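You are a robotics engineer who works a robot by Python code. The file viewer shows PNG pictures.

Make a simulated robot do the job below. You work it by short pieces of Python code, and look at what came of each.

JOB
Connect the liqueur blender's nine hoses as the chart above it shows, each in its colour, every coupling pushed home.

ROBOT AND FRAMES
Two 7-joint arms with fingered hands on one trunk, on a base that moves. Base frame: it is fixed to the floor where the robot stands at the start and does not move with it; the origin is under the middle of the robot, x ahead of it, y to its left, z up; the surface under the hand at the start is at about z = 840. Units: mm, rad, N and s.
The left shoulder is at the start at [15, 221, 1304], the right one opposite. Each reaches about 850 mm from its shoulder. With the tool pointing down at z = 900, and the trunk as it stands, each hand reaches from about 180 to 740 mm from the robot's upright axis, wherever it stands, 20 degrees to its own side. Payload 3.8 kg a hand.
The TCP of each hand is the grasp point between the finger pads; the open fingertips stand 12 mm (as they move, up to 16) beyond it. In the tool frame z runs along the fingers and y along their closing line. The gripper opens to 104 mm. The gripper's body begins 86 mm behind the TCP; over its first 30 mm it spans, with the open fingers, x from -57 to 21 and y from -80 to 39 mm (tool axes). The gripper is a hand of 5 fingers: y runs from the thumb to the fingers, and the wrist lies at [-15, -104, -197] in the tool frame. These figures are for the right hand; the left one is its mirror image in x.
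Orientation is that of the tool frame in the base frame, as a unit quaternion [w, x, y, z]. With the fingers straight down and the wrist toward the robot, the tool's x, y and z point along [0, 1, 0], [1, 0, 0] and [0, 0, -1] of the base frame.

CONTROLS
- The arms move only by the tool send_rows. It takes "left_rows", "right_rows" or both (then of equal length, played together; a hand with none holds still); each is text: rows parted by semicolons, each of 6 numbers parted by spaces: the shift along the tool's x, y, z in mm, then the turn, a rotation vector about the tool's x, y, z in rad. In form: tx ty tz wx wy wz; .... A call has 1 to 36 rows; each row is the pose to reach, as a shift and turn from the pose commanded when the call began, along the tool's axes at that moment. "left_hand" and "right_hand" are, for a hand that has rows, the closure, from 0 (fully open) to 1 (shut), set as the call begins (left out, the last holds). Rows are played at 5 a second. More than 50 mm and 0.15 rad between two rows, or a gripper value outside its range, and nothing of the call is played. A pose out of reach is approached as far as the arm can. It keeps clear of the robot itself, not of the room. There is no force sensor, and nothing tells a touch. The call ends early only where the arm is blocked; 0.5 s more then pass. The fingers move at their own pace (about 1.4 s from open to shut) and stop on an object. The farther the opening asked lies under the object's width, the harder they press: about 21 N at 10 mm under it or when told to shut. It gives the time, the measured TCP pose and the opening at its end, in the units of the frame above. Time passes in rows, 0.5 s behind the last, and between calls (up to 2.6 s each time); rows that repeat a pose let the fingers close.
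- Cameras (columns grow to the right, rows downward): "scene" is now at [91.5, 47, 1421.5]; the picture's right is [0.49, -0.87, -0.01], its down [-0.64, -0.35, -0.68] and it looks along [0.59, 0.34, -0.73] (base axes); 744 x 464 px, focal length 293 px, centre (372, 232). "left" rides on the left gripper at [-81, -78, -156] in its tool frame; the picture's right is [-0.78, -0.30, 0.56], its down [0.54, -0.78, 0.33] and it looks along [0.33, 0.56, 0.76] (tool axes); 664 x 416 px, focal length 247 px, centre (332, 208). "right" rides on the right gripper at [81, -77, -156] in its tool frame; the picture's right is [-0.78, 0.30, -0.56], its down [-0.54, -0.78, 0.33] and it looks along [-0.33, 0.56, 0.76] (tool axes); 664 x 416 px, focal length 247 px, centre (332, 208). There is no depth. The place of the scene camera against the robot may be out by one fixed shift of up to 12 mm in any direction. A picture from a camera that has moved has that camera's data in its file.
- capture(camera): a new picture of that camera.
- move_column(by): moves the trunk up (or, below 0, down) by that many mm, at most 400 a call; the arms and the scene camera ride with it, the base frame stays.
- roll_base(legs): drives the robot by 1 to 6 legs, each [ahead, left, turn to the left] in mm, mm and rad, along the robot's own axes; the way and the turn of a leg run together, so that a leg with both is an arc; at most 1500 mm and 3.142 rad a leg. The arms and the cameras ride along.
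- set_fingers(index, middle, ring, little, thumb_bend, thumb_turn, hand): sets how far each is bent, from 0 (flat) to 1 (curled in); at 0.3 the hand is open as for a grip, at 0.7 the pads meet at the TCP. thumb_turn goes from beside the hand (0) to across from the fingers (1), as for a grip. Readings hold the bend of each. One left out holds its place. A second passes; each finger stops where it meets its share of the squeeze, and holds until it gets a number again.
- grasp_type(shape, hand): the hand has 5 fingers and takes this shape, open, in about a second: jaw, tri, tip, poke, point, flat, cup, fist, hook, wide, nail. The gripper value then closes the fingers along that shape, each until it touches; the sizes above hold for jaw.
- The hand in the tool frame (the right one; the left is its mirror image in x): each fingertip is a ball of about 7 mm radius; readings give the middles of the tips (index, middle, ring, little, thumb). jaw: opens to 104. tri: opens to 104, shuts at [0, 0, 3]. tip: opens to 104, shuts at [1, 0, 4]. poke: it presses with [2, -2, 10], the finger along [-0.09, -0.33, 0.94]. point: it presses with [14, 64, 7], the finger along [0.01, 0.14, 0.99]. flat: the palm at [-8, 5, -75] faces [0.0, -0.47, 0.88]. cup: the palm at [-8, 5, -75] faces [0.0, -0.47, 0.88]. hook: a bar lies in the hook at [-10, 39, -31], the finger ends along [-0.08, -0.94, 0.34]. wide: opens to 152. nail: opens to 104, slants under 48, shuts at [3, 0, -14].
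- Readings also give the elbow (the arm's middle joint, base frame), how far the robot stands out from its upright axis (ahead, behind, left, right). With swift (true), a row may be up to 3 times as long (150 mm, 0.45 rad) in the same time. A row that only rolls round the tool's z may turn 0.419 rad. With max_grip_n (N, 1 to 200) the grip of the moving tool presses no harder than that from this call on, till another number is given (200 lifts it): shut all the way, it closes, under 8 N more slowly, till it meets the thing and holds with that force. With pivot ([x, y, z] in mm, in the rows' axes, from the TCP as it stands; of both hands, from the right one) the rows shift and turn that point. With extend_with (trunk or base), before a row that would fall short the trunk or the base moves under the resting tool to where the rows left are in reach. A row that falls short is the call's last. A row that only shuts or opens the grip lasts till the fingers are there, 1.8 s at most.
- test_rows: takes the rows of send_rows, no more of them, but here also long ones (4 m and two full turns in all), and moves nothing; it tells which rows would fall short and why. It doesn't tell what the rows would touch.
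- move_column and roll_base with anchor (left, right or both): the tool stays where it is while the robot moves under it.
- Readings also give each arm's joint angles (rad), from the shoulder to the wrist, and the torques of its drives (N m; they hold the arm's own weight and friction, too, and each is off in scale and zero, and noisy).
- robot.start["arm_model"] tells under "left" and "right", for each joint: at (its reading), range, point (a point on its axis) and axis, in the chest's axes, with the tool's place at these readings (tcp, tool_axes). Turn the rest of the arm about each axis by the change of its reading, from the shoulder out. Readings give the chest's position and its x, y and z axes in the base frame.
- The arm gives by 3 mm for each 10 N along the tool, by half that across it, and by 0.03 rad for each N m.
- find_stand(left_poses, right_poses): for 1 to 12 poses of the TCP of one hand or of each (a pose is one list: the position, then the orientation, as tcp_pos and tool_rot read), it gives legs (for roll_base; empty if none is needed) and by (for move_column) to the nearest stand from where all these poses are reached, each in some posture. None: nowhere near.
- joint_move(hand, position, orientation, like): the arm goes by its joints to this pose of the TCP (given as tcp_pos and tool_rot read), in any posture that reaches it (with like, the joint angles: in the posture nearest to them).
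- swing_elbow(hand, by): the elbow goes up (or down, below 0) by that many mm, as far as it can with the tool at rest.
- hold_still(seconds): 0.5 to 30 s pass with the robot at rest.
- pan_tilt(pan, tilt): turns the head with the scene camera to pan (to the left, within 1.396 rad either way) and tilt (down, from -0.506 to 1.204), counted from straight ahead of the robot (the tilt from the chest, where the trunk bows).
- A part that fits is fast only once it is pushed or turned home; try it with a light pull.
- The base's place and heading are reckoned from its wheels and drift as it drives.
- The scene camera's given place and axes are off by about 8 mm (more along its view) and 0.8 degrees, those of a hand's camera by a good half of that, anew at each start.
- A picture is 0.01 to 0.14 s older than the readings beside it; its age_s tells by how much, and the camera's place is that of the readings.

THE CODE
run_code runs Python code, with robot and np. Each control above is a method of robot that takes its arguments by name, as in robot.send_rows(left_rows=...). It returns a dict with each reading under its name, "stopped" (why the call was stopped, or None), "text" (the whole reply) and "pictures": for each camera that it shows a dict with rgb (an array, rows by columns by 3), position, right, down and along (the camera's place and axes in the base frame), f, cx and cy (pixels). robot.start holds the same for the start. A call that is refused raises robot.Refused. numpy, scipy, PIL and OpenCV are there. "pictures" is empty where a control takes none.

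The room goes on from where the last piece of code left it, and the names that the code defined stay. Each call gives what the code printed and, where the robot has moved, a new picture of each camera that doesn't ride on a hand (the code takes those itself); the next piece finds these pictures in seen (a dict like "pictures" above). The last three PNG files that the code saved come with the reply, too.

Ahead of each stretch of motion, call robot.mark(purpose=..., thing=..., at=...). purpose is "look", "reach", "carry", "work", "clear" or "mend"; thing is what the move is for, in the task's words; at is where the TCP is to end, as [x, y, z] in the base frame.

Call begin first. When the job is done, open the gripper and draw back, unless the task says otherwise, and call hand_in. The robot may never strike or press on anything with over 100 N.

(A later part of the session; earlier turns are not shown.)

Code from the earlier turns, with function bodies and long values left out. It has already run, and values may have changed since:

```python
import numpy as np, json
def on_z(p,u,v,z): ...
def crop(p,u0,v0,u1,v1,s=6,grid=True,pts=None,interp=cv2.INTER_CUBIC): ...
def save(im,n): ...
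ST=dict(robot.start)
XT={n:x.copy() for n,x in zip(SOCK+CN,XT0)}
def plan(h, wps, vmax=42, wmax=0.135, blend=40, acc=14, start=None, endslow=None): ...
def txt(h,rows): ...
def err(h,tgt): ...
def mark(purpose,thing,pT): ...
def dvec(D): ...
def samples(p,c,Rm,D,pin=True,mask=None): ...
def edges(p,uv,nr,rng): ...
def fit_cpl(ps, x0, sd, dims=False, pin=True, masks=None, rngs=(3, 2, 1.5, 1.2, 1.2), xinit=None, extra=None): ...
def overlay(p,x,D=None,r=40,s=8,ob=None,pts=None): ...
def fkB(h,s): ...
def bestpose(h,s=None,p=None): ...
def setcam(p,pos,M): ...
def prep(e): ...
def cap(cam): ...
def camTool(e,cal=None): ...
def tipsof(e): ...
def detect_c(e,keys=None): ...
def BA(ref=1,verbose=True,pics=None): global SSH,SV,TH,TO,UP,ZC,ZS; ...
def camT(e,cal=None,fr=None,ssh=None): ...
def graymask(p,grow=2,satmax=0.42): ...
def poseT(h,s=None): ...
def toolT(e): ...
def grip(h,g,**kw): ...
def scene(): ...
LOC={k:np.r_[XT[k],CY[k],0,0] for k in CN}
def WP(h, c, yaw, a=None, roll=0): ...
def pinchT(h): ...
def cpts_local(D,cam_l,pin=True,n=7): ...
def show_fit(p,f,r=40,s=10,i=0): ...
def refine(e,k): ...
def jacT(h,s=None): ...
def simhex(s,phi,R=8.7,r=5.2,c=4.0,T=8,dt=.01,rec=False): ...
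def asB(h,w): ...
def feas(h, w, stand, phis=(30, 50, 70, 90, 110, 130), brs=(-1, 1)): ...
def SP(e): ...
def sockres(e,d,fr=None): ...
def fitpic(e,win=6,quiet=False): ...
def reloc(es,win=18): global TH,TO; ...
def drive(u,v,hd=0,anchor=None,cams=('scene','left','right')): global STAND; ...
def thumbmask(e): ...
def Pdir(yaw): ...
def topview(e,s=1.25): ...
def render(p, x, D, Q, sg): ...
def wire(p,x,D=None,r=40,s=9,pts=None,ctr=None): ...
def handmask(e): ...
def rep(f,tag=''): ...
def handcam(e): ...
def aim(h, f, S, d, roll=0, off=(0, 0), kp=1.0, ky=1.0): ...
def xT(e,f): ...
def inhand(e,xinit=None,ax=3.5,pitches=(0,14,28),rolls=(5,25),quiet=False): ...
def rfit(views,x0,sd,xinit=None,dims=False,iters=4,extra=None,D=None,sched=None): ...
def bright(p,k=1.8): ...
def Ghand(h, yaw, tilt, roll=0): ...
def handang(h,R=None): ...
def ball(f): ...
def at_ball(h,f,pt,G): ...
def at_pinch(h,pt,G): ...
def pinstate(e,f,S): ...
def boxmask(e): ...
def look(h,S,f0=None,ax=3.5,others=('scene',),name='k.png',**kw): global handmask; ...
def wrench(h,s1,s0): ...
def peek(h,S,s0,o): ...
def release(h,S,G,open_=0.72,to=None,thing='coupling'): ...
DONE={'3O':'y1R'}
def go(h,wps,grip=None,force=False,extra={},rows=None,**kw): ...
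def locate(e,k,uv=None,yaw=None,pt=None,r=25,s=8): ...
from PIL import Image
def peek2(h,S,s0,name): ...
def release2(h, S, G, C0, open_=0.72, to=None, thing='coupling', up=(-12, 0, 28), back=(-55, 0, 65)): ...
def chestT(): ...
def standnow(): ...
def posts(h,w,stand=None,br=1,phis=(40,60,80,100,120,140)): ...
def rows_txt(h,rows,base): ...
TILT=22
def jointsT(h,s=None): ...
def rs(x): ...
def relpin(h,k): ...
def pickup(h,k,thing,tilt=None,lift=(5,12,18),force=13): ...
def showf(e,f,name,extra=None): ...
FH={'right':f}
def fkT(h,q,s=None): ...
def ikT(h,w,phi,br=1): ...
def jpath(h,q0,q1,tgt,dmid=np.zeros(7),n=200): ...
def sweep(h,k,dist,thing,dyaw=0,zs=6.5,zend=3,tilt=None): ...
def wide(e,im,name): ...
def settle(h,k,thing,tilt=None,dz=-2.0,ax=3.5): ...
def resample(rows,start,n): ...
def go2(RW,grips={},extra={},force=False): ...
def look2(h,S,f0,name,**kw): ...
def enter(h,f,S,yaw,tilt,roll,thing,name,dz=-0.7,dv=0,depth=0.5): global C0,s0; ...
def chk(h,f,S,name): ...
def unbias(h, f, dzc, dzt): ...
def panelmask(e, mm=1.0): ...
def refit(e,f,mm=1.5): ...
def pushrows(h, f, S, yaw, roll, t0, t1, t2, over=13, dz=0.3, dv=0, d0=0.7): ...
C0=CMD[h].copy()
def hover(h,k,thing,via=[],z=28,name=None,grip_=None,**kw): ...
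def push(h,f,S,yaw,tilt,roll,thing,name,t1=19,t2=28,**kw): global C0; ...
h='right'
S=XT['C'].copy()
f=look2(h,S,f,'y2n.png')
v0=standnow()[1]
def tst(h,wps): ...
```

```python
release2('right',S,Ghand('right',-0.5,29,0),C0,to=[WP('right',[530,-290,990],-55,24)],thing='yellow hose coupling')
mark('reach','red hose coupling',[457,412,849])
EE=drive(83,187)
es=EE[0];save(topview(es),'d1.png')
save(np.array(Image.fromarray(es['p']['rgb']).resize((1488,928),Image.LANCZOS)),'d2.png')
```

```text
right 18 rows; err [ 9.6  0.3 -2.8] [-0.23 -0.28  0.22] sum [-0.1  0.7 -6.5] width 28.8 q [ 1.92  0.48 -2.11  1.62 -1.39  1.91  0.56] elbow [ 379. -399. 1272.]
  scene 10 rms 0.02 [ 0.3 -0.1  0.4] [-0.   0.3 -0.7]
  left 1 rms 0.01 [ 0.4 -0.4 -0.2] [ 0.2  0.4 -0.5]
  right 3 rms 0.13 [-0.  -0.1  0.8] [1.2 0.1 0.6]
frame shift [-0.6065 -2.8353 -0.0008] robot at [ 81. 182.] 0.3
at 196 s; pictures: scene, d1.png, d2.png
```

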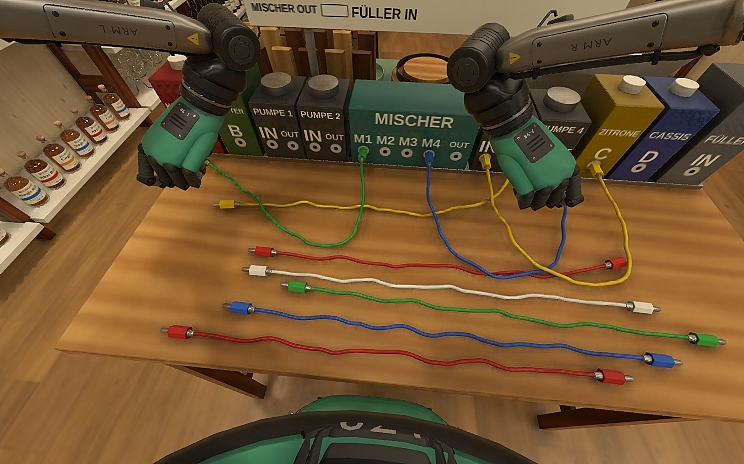

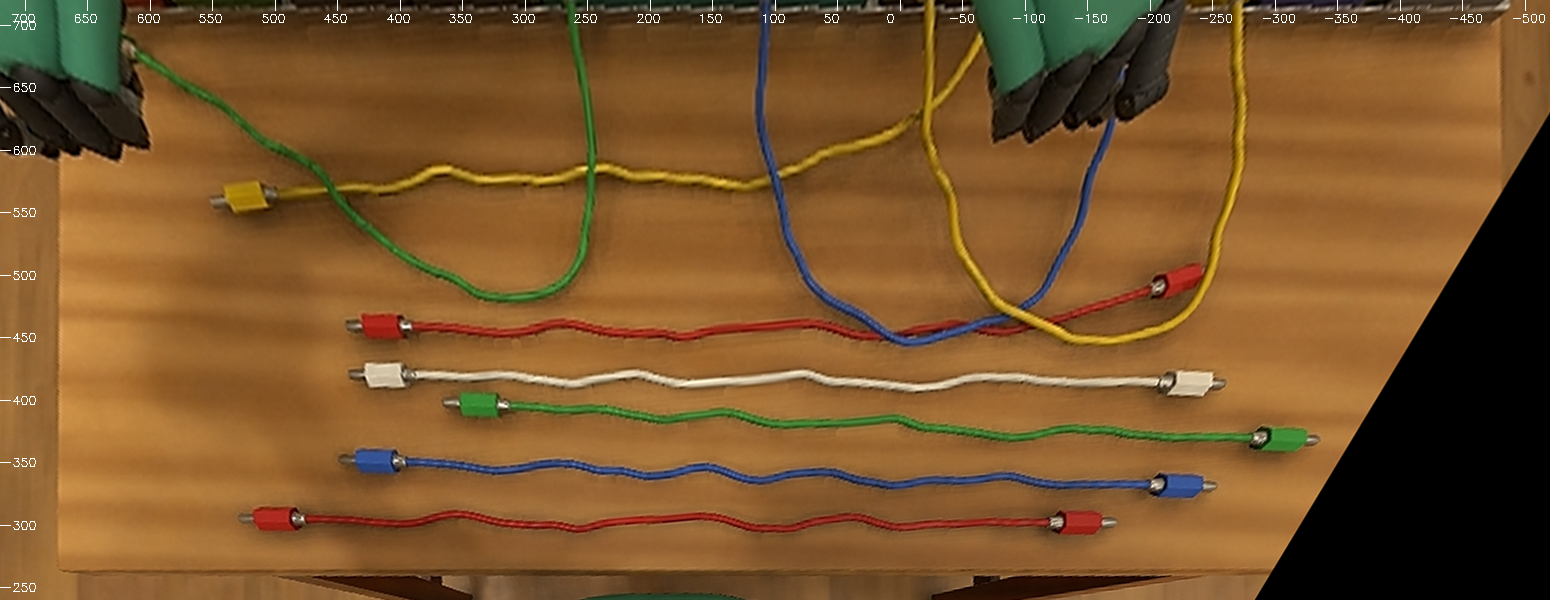

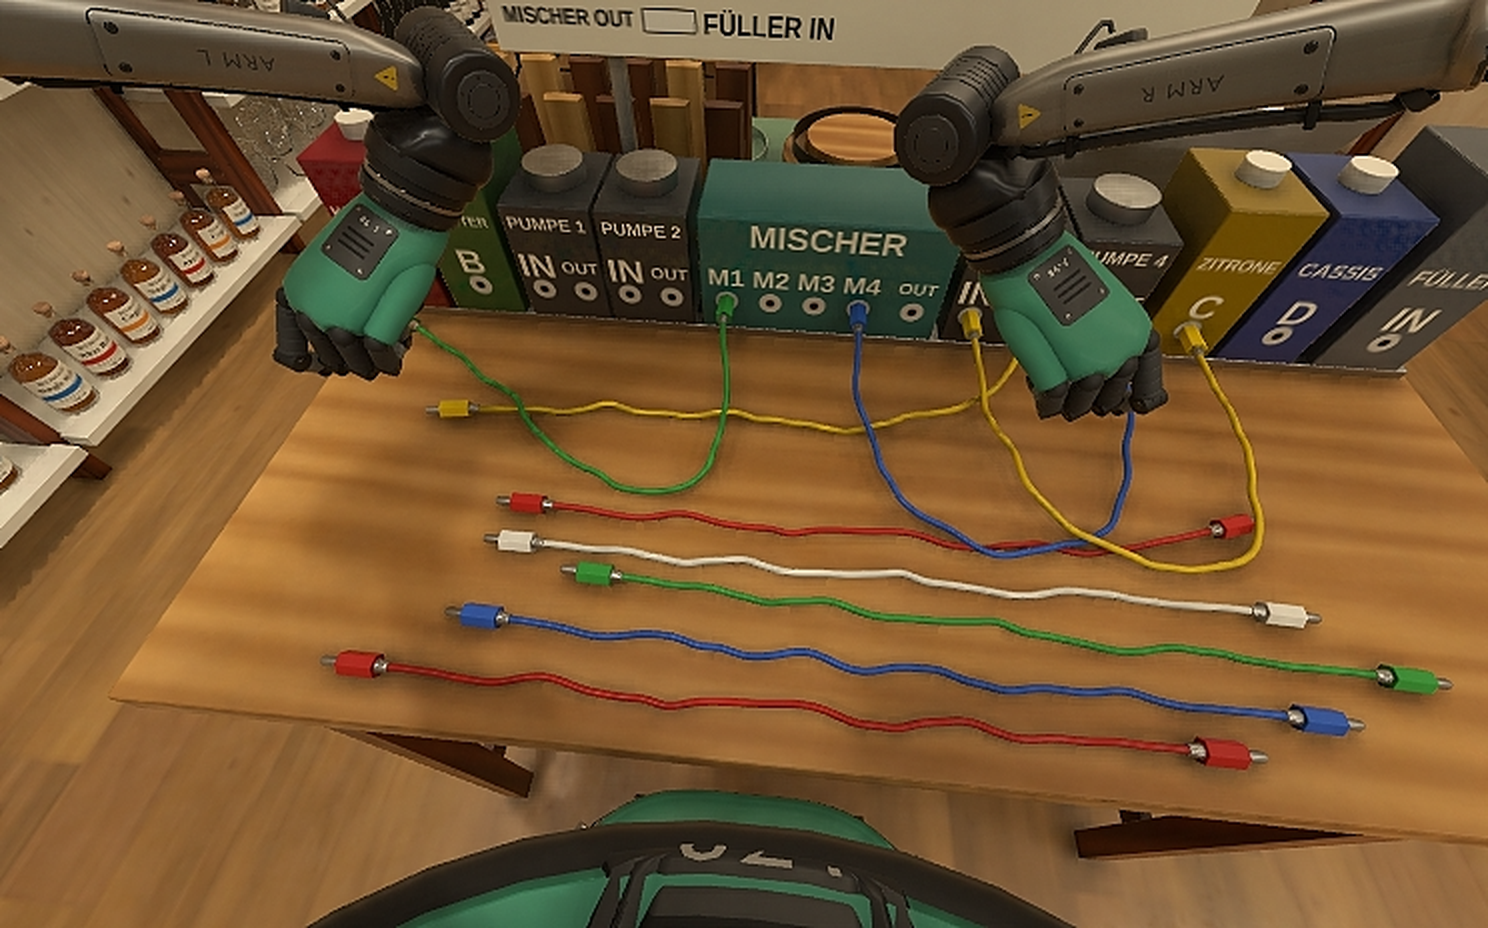

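```python
print('shelf foot',on_z(camT(es),50,237,0).round(),on_z(camT(es),148,118,0).round())
for kk in['wL','g2L','b2L','r2L','wR','g2R','b2R','r2R']:
    LOC[kk][:2]=XT[kk][:2];locate(es,kk)
h='left';k='r1L';LOC[k][:2]=XT[k][:2];im1=locate(es,k,r=20,s=16)
e=hover(h,k,'red hose coupling',name='r1a.png')
```

```text
shelf foot [ 923. 1987.    0.] [2005. 2041.    0.]
wL [418.1 408.2 849.1] yaw 89.1 moved [-0.1 -0.4] rms [17.2]
g2L [394.9 334.4 849.1] yaw 86.7 moved [-0.1  0.1] rms [12.1]
b2L [350.1 415.9 849.1] yaw 87.9 moved [-0.1  0.3] rms [15.]
r2L [304.3 495.2 849.1] yaw 89.7 moved [-0.1  0.4] rms [9.2]
wR [ 411.8 -224.   849.1] yaw -91.8 moved [-2.9  0.2] rms [14.8]
g2R [ 367.5 -297.7  849.1] yaw -92.2 moved [ 0.4 -0.2] rms [13.1]
b2R [ 330.6 -216.8  849.1] yaw -91.4 moved [ 0.2 -0.7] rms [16.7]
r2R [ 301.4 -137.9  849.1] yaw -90.2 moved [ 0.  -0.3] rms [11.3]
r1L [456.9 410.7 849.1] yaw 89.3 moved [-0.2  0.2] rms [12.6]
left 8 rows; err [-0.2 -0.7 -0.3] [0.21 0.   0.19] sum [-6.7  9.   3.2] width 28.4 q [ 1.66  0.53 -2.1   1.52 -1.19  1.73  1.02] elbow [ 375.  536. 1197.]
r1L [458.1 410.7 849.1] yaw 89.3 moved [ 1.2 -0. ] rms [14.4]
coupling from pinch: ahead 4.9 left -0.6 up -27.1; yaw diff -0.2
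at 198 s; pictures: scene, r1a.png
```

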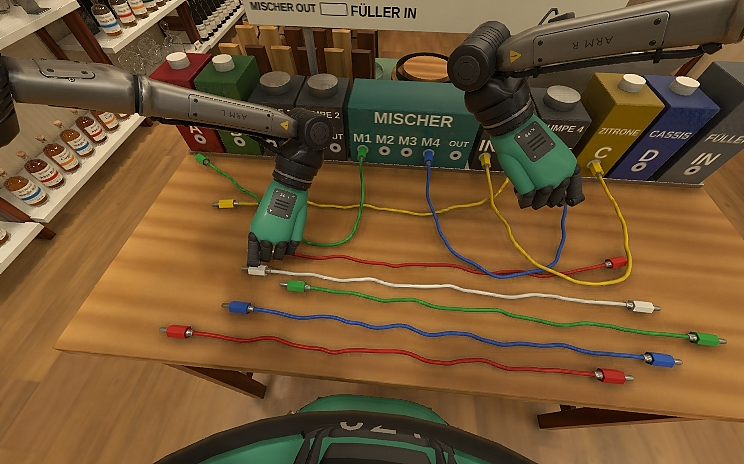

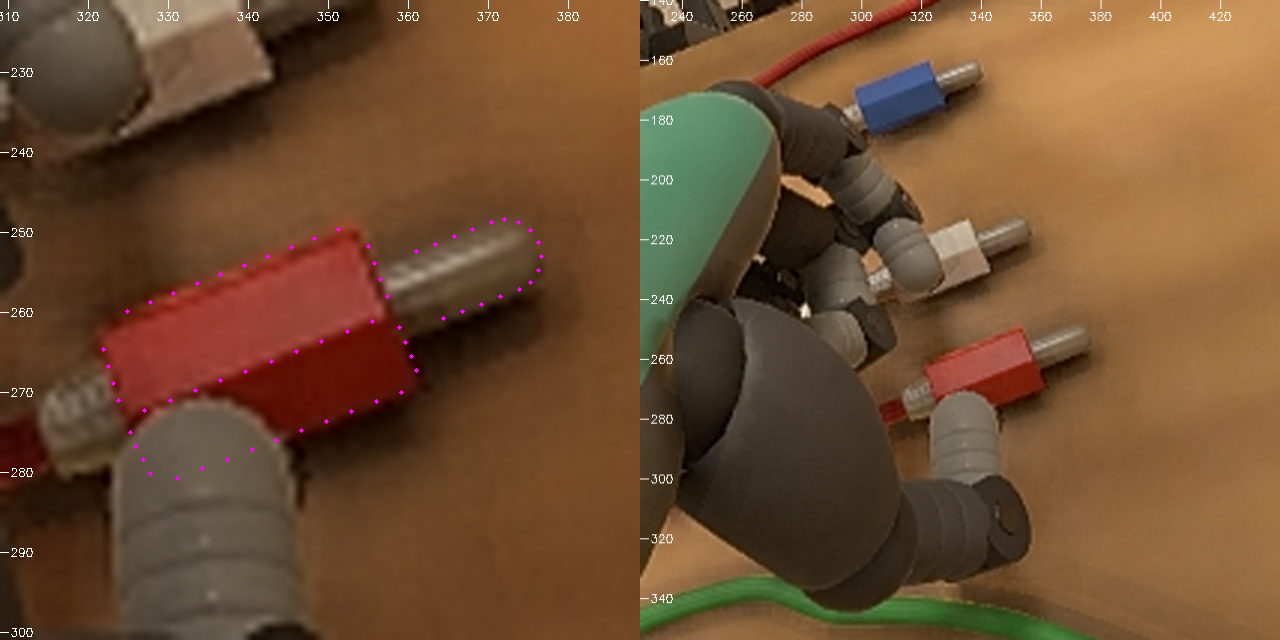

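```python
def sweep(h,k,dist,thing,dyaw=0,zs=6.5,zend=3,tilt=None,roll0=-1,off=0):
    tilt=TILT if tilt is None else tilt
    c=LOC[k][:3].copy();yw=np.degrees(LOC[k][3]);pk=c-4.5*Pdir(yw);n=Pdir(yw+90);n=n*np.sign(n[0])*np.sign(dist);dist=abs(dist)
    mark('reach',thing,pk+dist*n)
    rows=plan(h,[WP(h,pk+off*n+[0,0,19],yw,tilt,roll0),WP(h,pk+off*n+[0,0,zs],yw,tilt,roll0)],vmax=12,acc=7,blend=4)
    rows+=plan(h,[WP(h,pk+(off+(dist+6-off)*.5)*n+[0,0,zs-.5],yw+dyaw*.3,tilt,roll0*.7-.3),WP(h,pk+(dist+6)*n+[0,0,zend],yw+dyaw,tilt,-1)],start=rows[-1],vmax=10,acc=5,blend=8,wmax=.08)
    rows+=plan(h,[WP(h,pk+(dist-1)*n+[0,0,zend],yw+dyaw,tilt,-1)],start=rows[-1],vmax=6,acc=5)
    go(h,None,rows=rows)
    e=fitpic(cap(h),quiet=True);im=locate(e,k,pt=(c+dist*n)[:2],yaw=yw+dyaw,r=40,s=8);relpin(h,k);return e,im
def sane(h,k):
    d=LOC[k][:3]-pinchT(h);return np.linalg.norm(d[:2])<11 and abs((np.degrees(LOC[k][3])-handang(h)[0]+180)%360-180)<12
e,im=sweep(h,k,19,'red hose coupling',-6,zs=5,roll0=-9,off=3);wide(e,im,'r1b.png')
if sane(h,k):
    settle(h,k,'red hose coupling',ax=5.5)
    e,f=pickup(h,k,'red hose coupling');showf(e,f,'r1c.png');FH[h]=f
```

```text
left 11 rows; err [ 0.5 -0.4  1.6] [-0.29  0.19 -0.31] sum [-6.2  8.6  4.8] width 28.6 q [ 1.61  0.46 -2.11  1.42 -1.26  1.73  0.89] elbow [ 387.  519. 1185.]
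r1L [476.2 409.3 849.1] yaw 82.5 moved [18.1 -1.4] rms [11.6]
coupling from pinch: ahead 4.0 left 1.3 up -4.0; yaw diff -0.4
left 2 rows; err [-1.8  0.9  2.2] [ 0.21 -0.3   0.41] sum [-8.   9.5  7. ] width 28.5 q [ 1.6   0.45 -2.12  1.42 -1.27  1.72  0.91] elbow [ 383.  517. 1187.]
coupling from pinch: ahead 4.9 left -2.0 up -0.2; yaw diff -0.4
width 16.0 tips [-2.2, 12.8, -12.6] [-3.0, -17.7, -15.1] [0.73, 0.93, 0.95, 0.96, 0.5, 1.0]
left 3 rows; err [ 0.6 -0.5 -2.7] [ 0.01 -0.03  0.02] sum [-7.4  9.   4.3] width 11.8 q [ 1.63  0.47 -2.1   1.45 -1.26  1.74  0.92] elbow [ 383.  520. 1193.]
 lifted: width 11.8 [-2.9, 11.7, -12.8] [-3.0, -15.7, -13.8]
   starts: [(12.2, -3, 11), (12.2, -3, 71), (12.3, -3, 11), (12.3, -3, 11), (12.3, -3, 11), (15.2, -3, 66)]
hand tip [35.5  0.2 -4.1] [ 5.6  0.5 -2.5] ypr [-0.6 -3.1 10.7] sd [0.1 0.2 0.4] [0.5 0.9 0.5] rms [12.4]
at 203 s; pictures: scene, r1b.png, r1c.png
```

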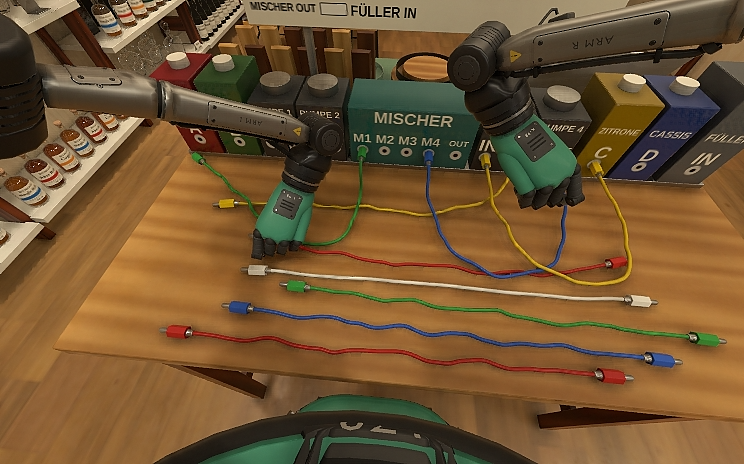

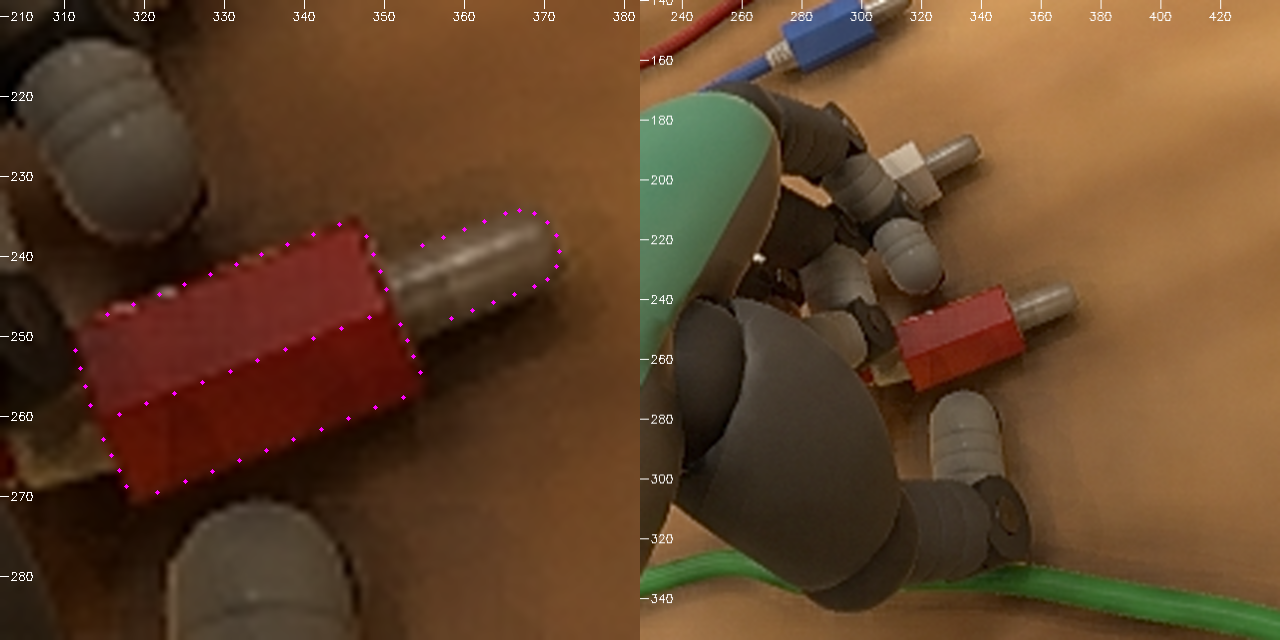

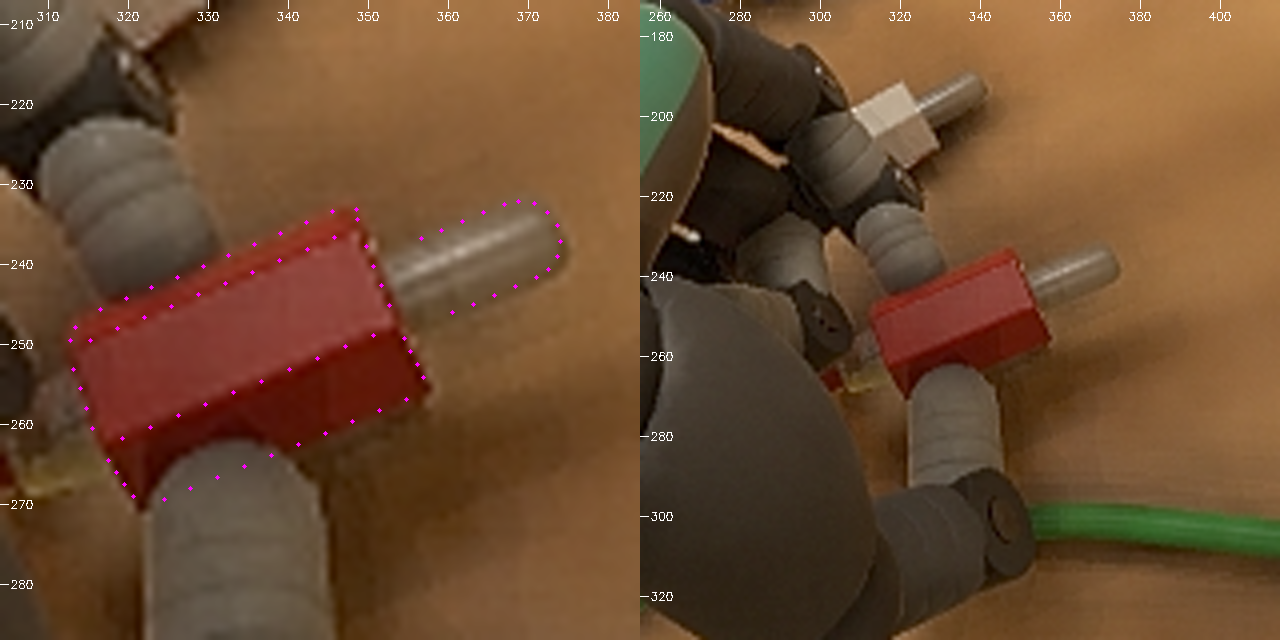

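```python
grip(h,1.0,max_grip_n=14);pc=pinchT(h)
mark('carry','red hose',[465,775,872])
go(h,[WP(h,[473,450,870],86,TILT,-1),WP(h,[465,775,872],90,TILT,-1)],vmax=20,acc=7,blend=25)
print(ST['left_width'])
es=fitpic(cap('scene'),quiet=True);save(topview(es),'r1d.png')
```

```text
width 11.7 tips [-2.8, 11.4, -14.5] [-3.0, -15.7, -13.8] [0.74, 1.0, 1.0, 1.0, 0.5, 1.0]
left 22 rows; err [-0.2  0.1  0.1] [ 0.05  0.15 -0.03] sum [-7.6  9.1  4.4] width 11.7 q [ 1.65  0.99 -2.23  1.03 -1.54  1.69  0.14] elbow [ 289.  641. 1197.]
11.7
at 209 s; pictures: scene, r1d.png
```

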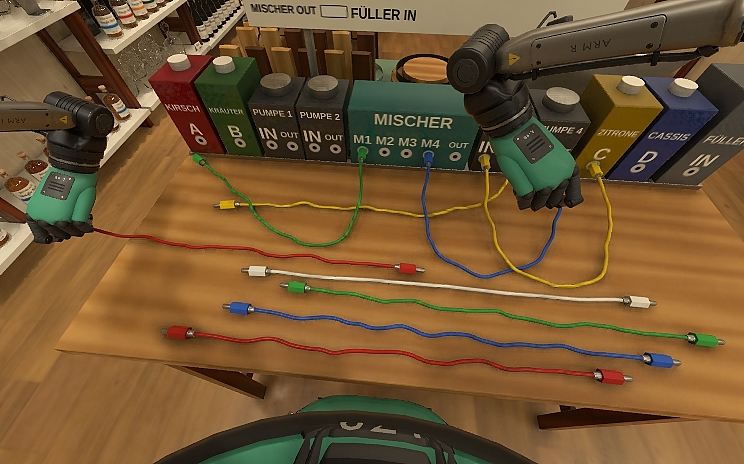

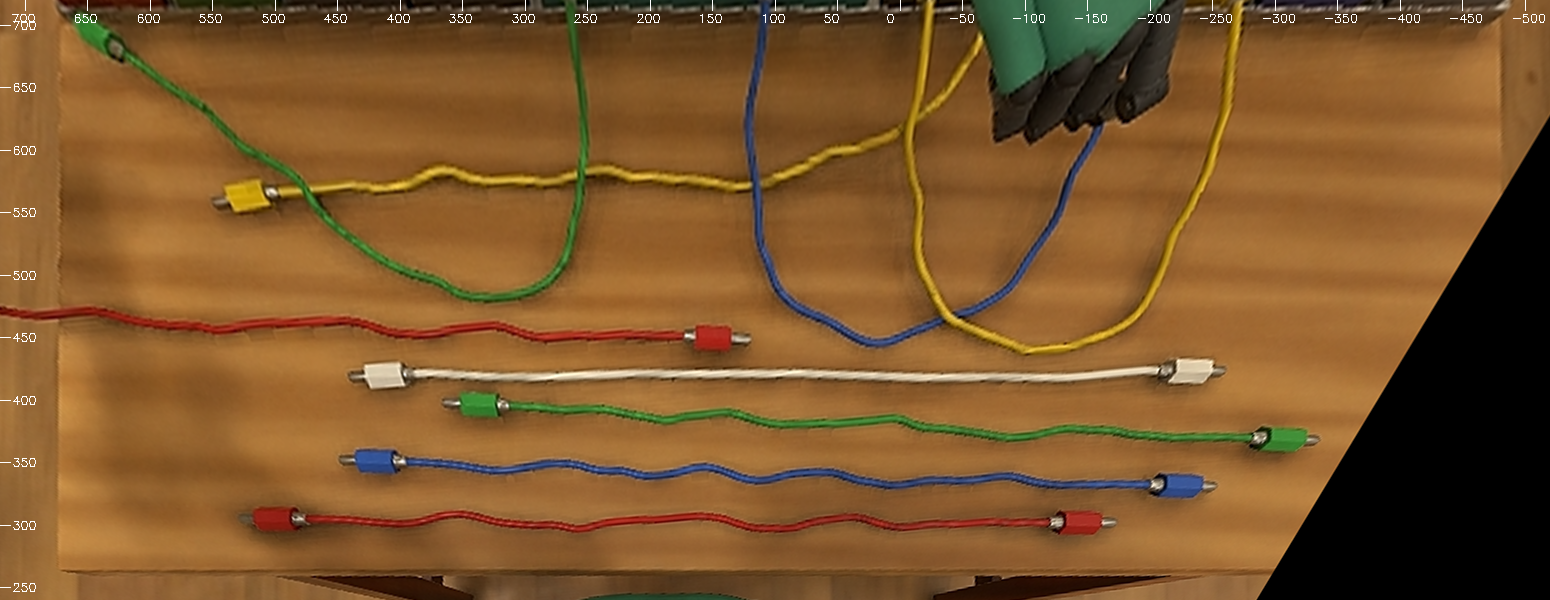

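```python
h='right';k='r1R';im1=locate(es,k,pt=(449,150),yaw=-91,r=20,s=16)
e=hover(h,k,'red hose coupling',via=[WP(h,[475,110,965],-80,23)],name='r1e.png')
e,im=sweep(h,k,25,'red hose coupling',8);wide(e,im,'r1f.png')
if sane(h,k):
    settle(h,k,'red hose coupling',ax=5.5)
    e,f=pickup(h,k,'red hose coupling');showf(e,f,'r1g.png');FH[h]=f
```

```text
r1R [448.  150.3 849.1] yaw -93.4 moved [ -9.5 371.9] rms [12.5]
right 9 rows; err [ 1.4  1.2 -0.2] [-0.06  0.29  0.09] sum [ 1.3  1.9 -6.7] width 28.8 q [ 1.58  0.05 -2.04  1.18 -0.96  1.71  1.22] elbow [ 404.  -19. 1177.]
r1R [448.5 150.9 849.1] yaw -93.8 moved [0.5 0.5] rms [8.5]
coupling from pinch: ahead 4.2 left -0.8 up -27.6; yaw diff -0.5
right 11 rows; err [-1.8 -1.1  1.5] [ 0.09 -0.18  0.01] sum [-0.5  0.8 -5.2] width 28.8 q [ 1.5  -0.02 -2.03  1.02 -1.1   1.77  1.07] elbow [ 399.    5. 1158.]
r1R [469.1 150.3 849.1] yaw -85.0 moved [20.6 -0.6] rms [7.2]
coupling from pinch: ahead 2.1 left -2.3 up -4.6; yaw diff 0.8
right 3 rows; err [0.  1.3 1.8] [ 0.08 -0.44 -0.42] sum [-0.5  2.1 -3.4] width 29.0 q [ 1.48 -0.03 -2.    1.02 -1.13  1.78  1.07] elbow [ 400.    3. 1152.]
coupling from pinch: ahead 6.8 left -0.0 up 0.1; yaw diff 0.4
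width 13.0 tips [3.9, 13.9, -13.5] [2.9, -15.9, -14.7] [0.73, 0.97, 0.99, 1.0, 0.5, 1.0]
right 3 rows; err [ 0.4 -1.3 -1.6] [ 0.04  0.15 -0.05] sum [-0.1  0.8 -5. ] width 13.4 q [ 1.51 -0.   -1.99  1.06 -1.11  1.79  1.09] elbow [ 402.   -2. 1160.]
 lifted: width 13.4 [3.6, 13.3, -13.3] [2.8, -16.2, -14.7]
   starts: [(12.4, -4, -67), (12.4, -4, -67), (12.4, -4, -7), (12.4, -4, -7), (12.5, -4, -7), (12.5, -4, -7)]
hand tip [35.5  0.9 -2.1] [5.6 0.4 0.2] ypr [  1.   -4.3 -67.3] sd [0.1 0.4 0.7] [0.8 1.5 1. ] rms [12.5]
at 218 s; pictures: scene, r1e.png, r1f.png, r1g.png
```

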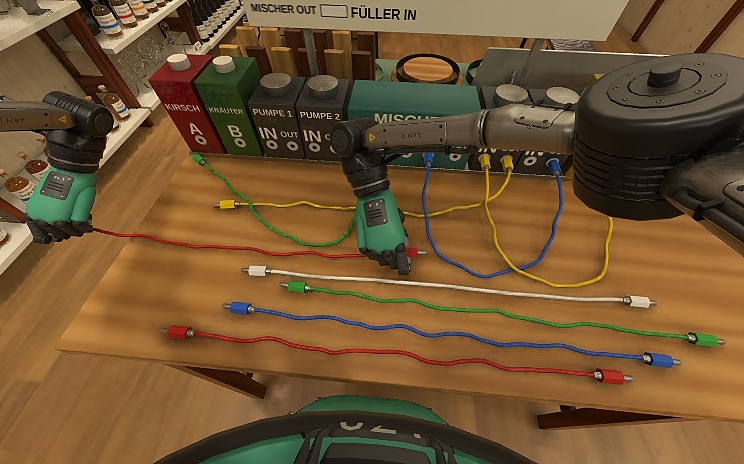

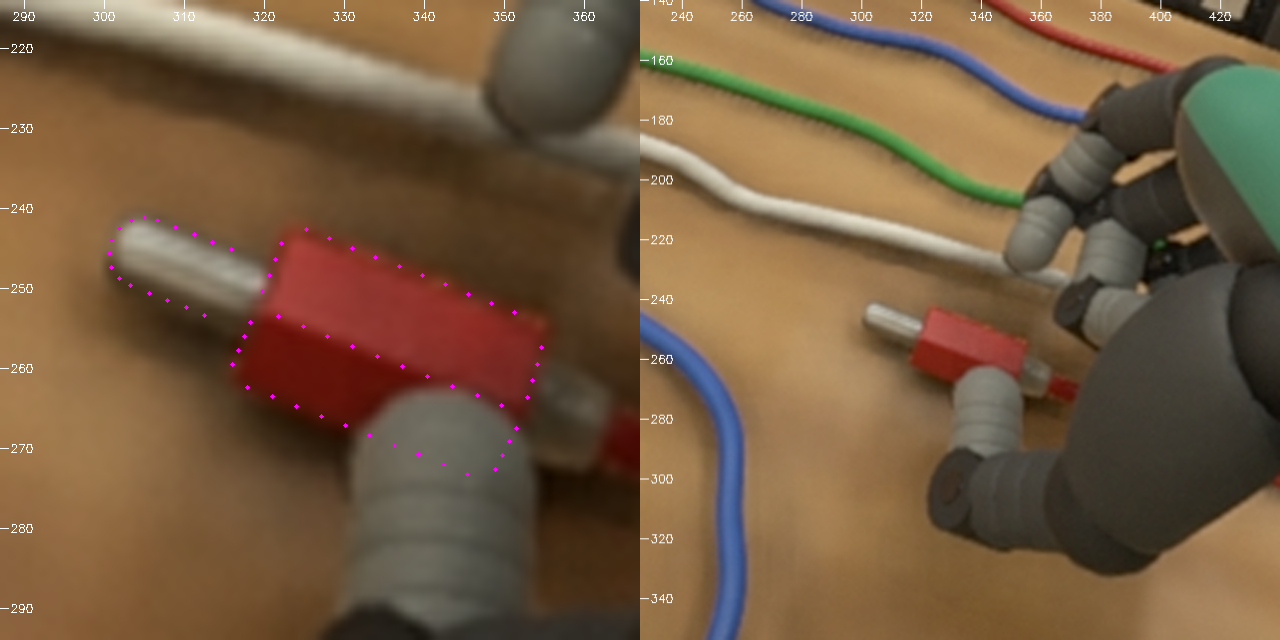

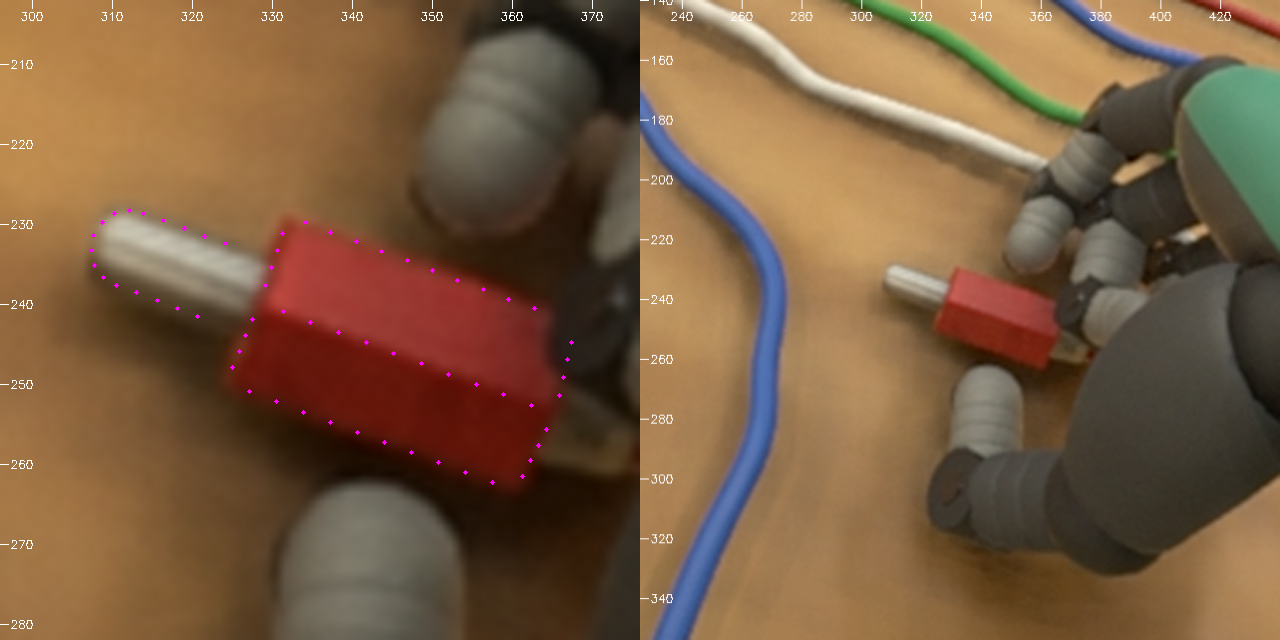

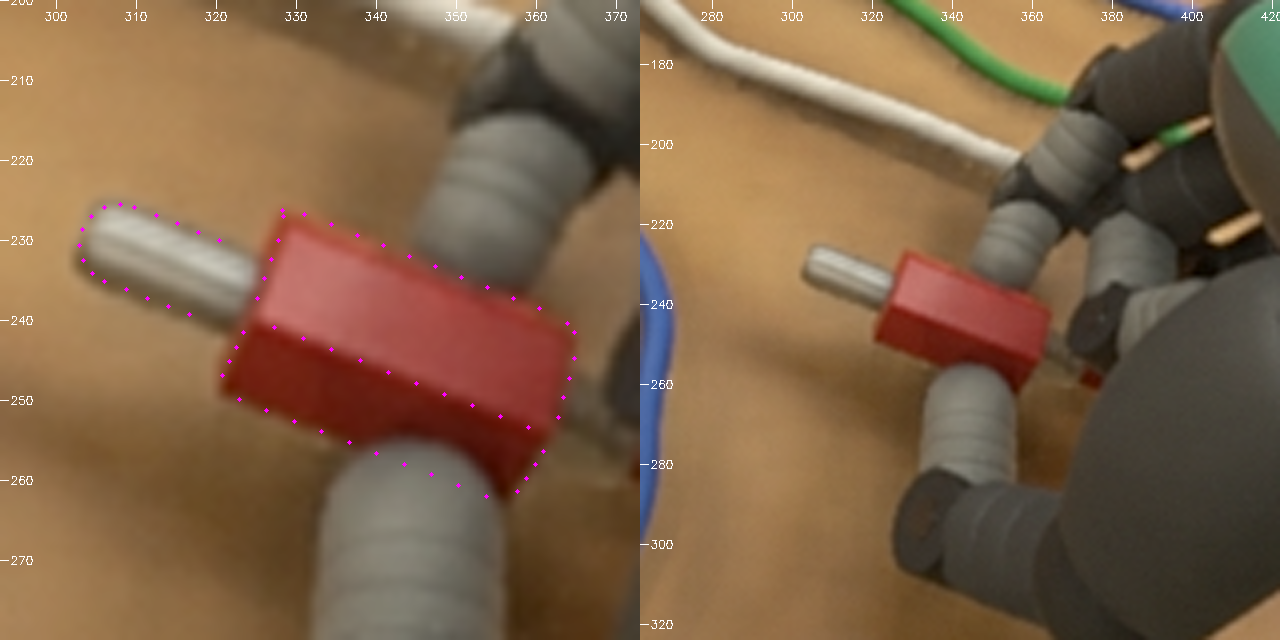

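```python
grip(h,1.0,max_grip_n=14)
S=XT['M3'].copy();f=FH[h];f['x'][4]=np.radians(0);ROLL=-6;G=Ghand(h,0,24,ROLL)
mark('carry','red hose coupling',S+[-19,0,0])
rr=plan(h,[WP(h,[480,162,915],-80,25,-1),WP(h,[565,180,932],-42,25,-3),at_ball(h,f,S+[-42,6,10],Ghand(h,-4,24,ROLL)),at_ball(h,f,S+[-17,0,1],G)],vmax=28,acc=9,blend=30,endslow=(10,6))
rl=plan('left',[WP('left',[475,765,915],88,25,-1),WP('left',[520,720,935],78,26,-1),WP('left',[540,675,925],70,25,-1)],vmax=28,blend=20)
go2({'left':rl,'right':rr})
f=look2(h,S,f,'r1h.png');print(ST[h+'_fingertips'][0],ST[h+'_fingertips'][4])
save(crop(bright(f['e']['p'],1.3),200,110,460,370,4),'r1i.png')
```

```text
width 12.9 tips [2.9, 13.9, -14.0] [3.5, -16.0, -15.4] [0.74, 1.0, 1.0, 1.0, 0.5, 1.0]
left 17 rows; err [0.7 1.1 0.2] [-0.38 -0.38  0.23] sum [-6.9 10.2  4.6] width 11.4 q [ 1.79  0.87 -2.2   1.29 -1.68  1.78  0.17]
right 17 rows; err [ 1.  -0.3  0.1] [-0.21  0.19  0.35] sum [ 0.9  0.5 -4.9] width 11.8 q [ 1.44 -0.09 -1.86  0.96 -2.25  1.77 -0.32]
  right sockets ['M2', 'M3', 'MO'] rms 0.09 dp [-0.2  0.8  0.2] [-0.5  1.   1.2]
hand tip [35.5 -1.7 -1.2] [ 5.5 -1.  -1.1] ypr [ -1.3  -0.3 -74.6] sd [0.1 0.3 0.6] [0.7 1.1 1.3] rms [19.8] 
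  tip-socket [-12.8  -1.8  -1.1] pin yaw,pitch [-0.1  8.7] pinch-socket [-48.   -0.8  -4.9] hand [ 0.3 23.8 -6.2]
[2.8, 12.7, -13.2] [2.9, -15.1, -14.3]
at 222 s; pictures: scene, r1h.png, r1i.png
```

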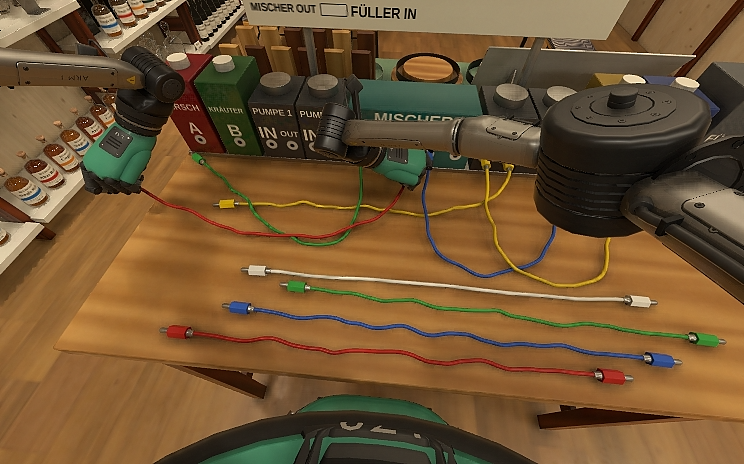

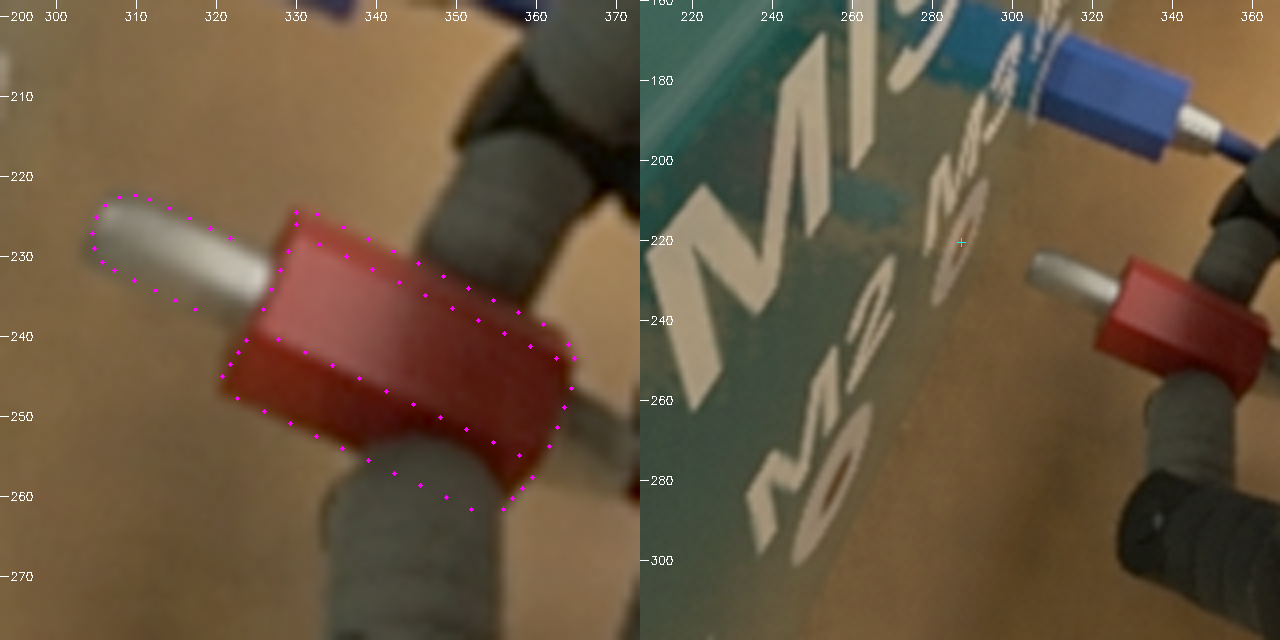

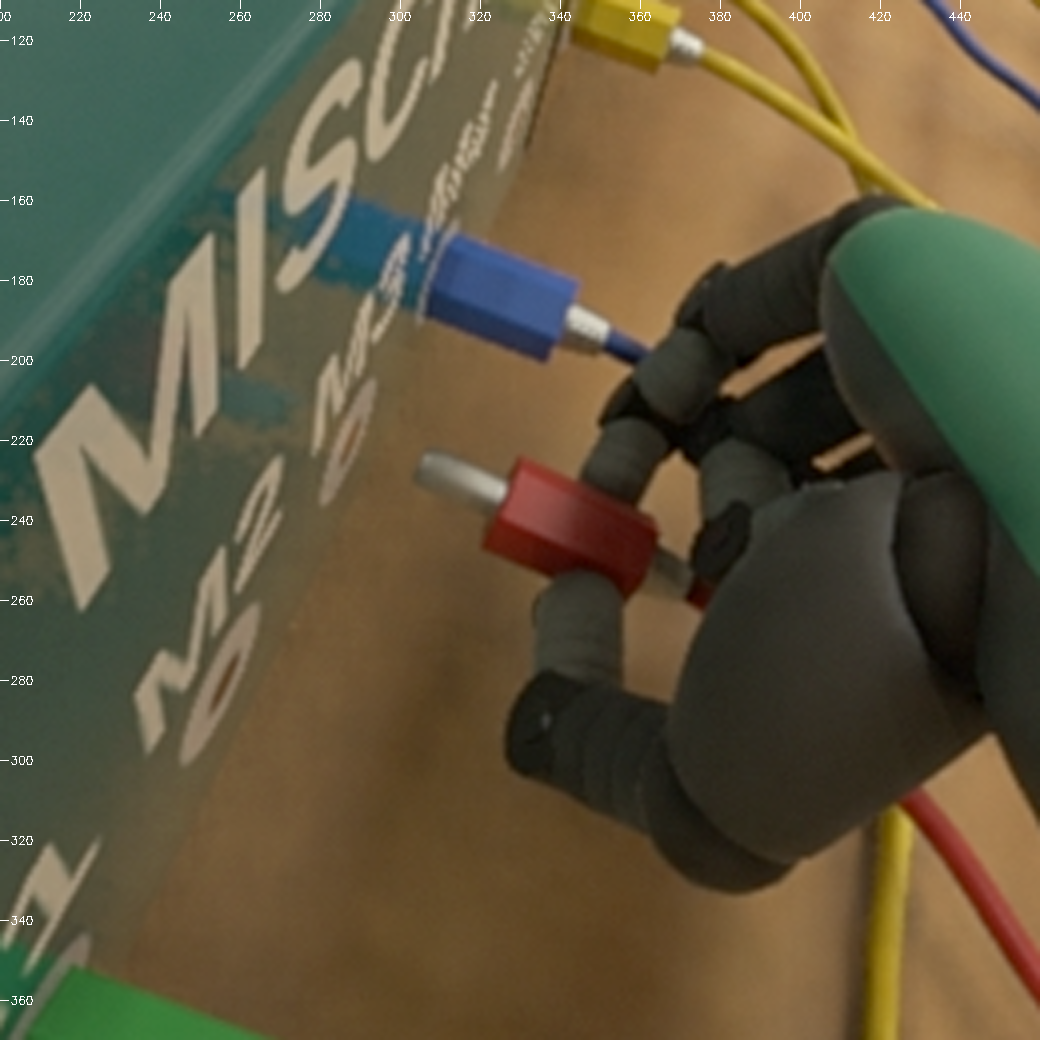

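```python
e=enter(h,f,S,0,25,ROLL,'red hose coupling','r1j.png',dz=-0.3,depth=1.2)
```

```text
right 5 rows; err [-1.4 -1.2  1. ] [-0.12  0.24 -0.03] sum [-0.5 -0.7 -3.9] width 11.8 q [ 1.39 -0.13 -1.8   0.83 -2.34  1.74 -0.38] elbow [ 390.   36. 1134.]
  tip-socket [ 3.4 -0.2 -0.1] pin yaw,pitch [-0.2  9.6] pinch-socket [-31.9   1.   -4.5] hand [ 0.  24.7 -6.1]
[ 1.7 -0.1 -0.3] [2.8, 12.7, -13.2] [1.4, -14.9, -14.7]
at 224 s; pictures: scene, r1j.png
```

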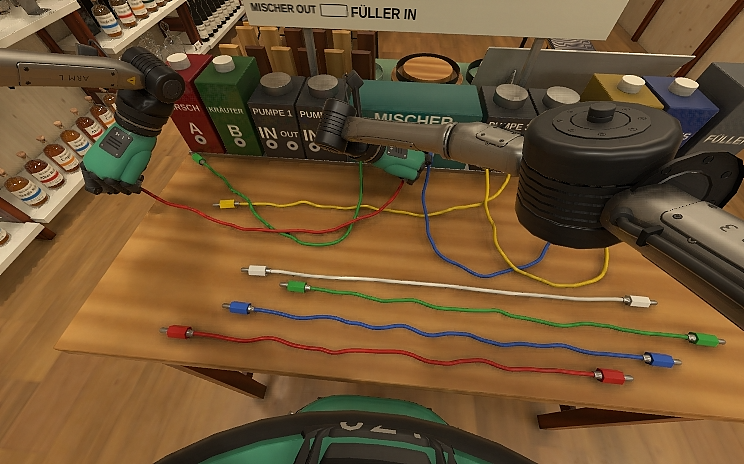

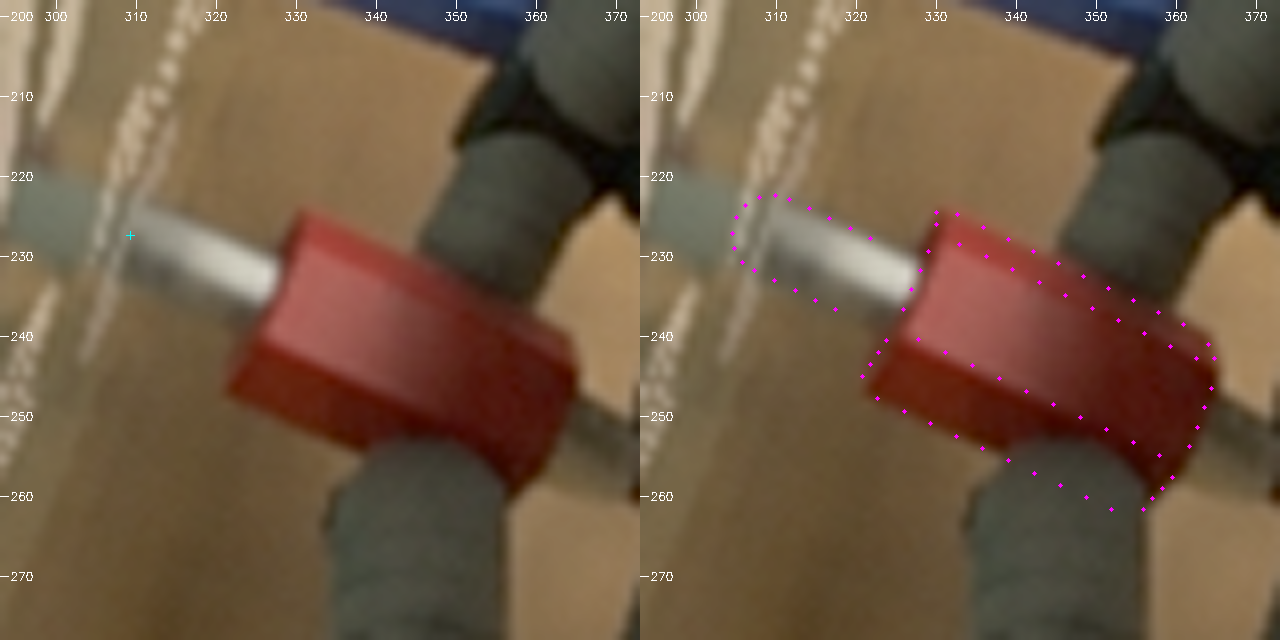

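```python
e=push(h,f,S,0,25,ROLL,'red hose coupling','r1k.png',t1=22,t2=29,dz=0)
```

```text
right 9 rows; err [-7.   1.7  0.2] [ 0.48 -0.24 -0.34] sum [-7.5  1.  -3.7] width 11.4 q [ 1.37 -0.17 -1.78  0.74 -2.42  1.69 -0.38] elbow [ 385.   46. 1128.]
pinch-socket [-13.3   2.9   0.4] force [18.2  2.2  0.5] w 11.4 [5.4, 12.9, -12.6] [-1.0, -12.8, -16.7]
at 226 s; pictures: scene, r1k.png
```

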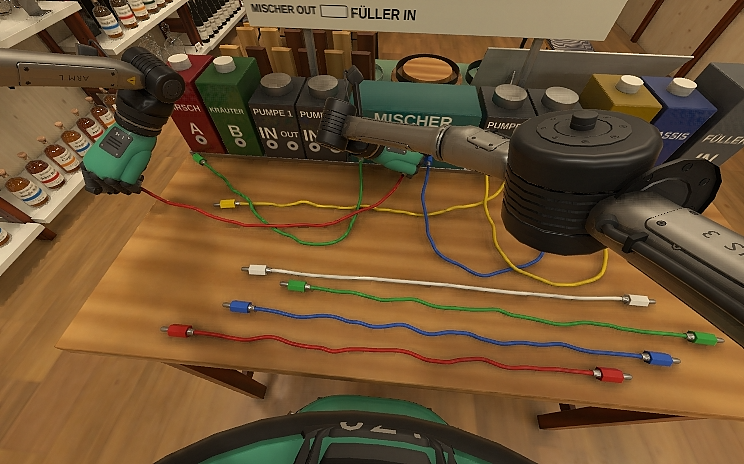

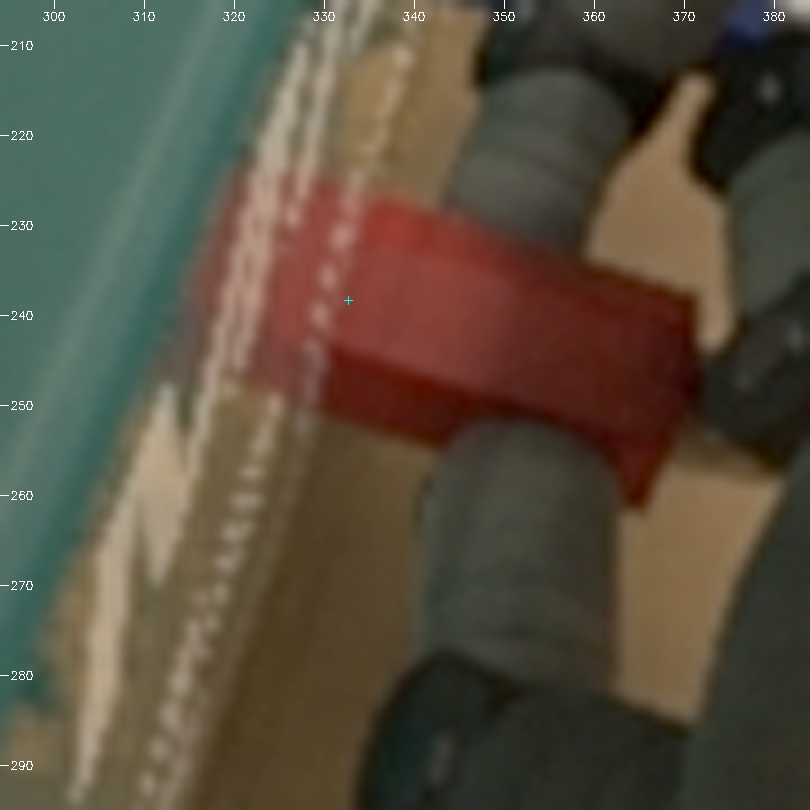

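```python
DONE['M3']='r1R'
release2('right',S,Ghand('right',0,29,ROLL),C0,open_=0.77,to=[WP('right',[560,20,1000],0,24),WP('right',[500,-170,1010],0,22)],thing='red hose coupling')
h='left';S=XT['2O'].copy();f=FH[h];f['x'][4]=np.radians(1);ROLL=8;G=Ghand(h,0,24,ROLL)
mark('carry','red hose coupling',S+[-19,0,0])
go(h,[WP(h,[570,600,950],55,25),WP(h,[610,450,955],25,24,4),at_ball(h,f,S+[-42,14,14],Ghand(h,4,24,ROLL)),at_ball(h,f,S+[-17,0,1],G)],vmax=32,acc=10,blend=35,endslow=(10,6))
f=look2(h,S,f,'r1l.png');print(ST[h+'_fingertips'][0],ST[h+'_fingertips'][4])
```

```text
right 21 rows; err [ 8.9 -2.2  0.5] [-0.06  0.    0.66] sum [ 1.4 -1.2 -3.2] width 23.9 q [ 2.07  1.35 -2.17  2.31 -2.28  1.73 -0.49] elbow [ 201. -311. 1240.]
left 17 rows; err [-2.2 -1.6 -2.4] [ 0.26  0.03 -0.14] sum [-9.1  8.6  2.2] width 10.5 q [ 1.67  0.29 -2.11  1.4  -2.    1.41 -0.15] elbow [ 395.  471. 1215.]
  left sockets ['1O', '2I', '2O'] rms 0.02 dp [ 0.1 -0.7 -0. ] [0.5 0.2 0.2]
hand tip [35.7 -1.2 -1. ] [ 5.7  0.3 -1.1] ypr [-2.8  0.2 15. ] sd [0.1 0.2 0.4] [0.3 0.5 0.6] rms [21.] 
  tip-socket [-15.3  -2.9   0.1] pin yaw,pitch [-1.8  9.5] pinch-socket [-50.7  -2.3  -4.1] hand [-0.2 24.   7.8]
[-3.3, 11.7, -12.5] [-2.9, -15.3, -14.8]
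at 234 s; pictures: scene, r1l.png
```

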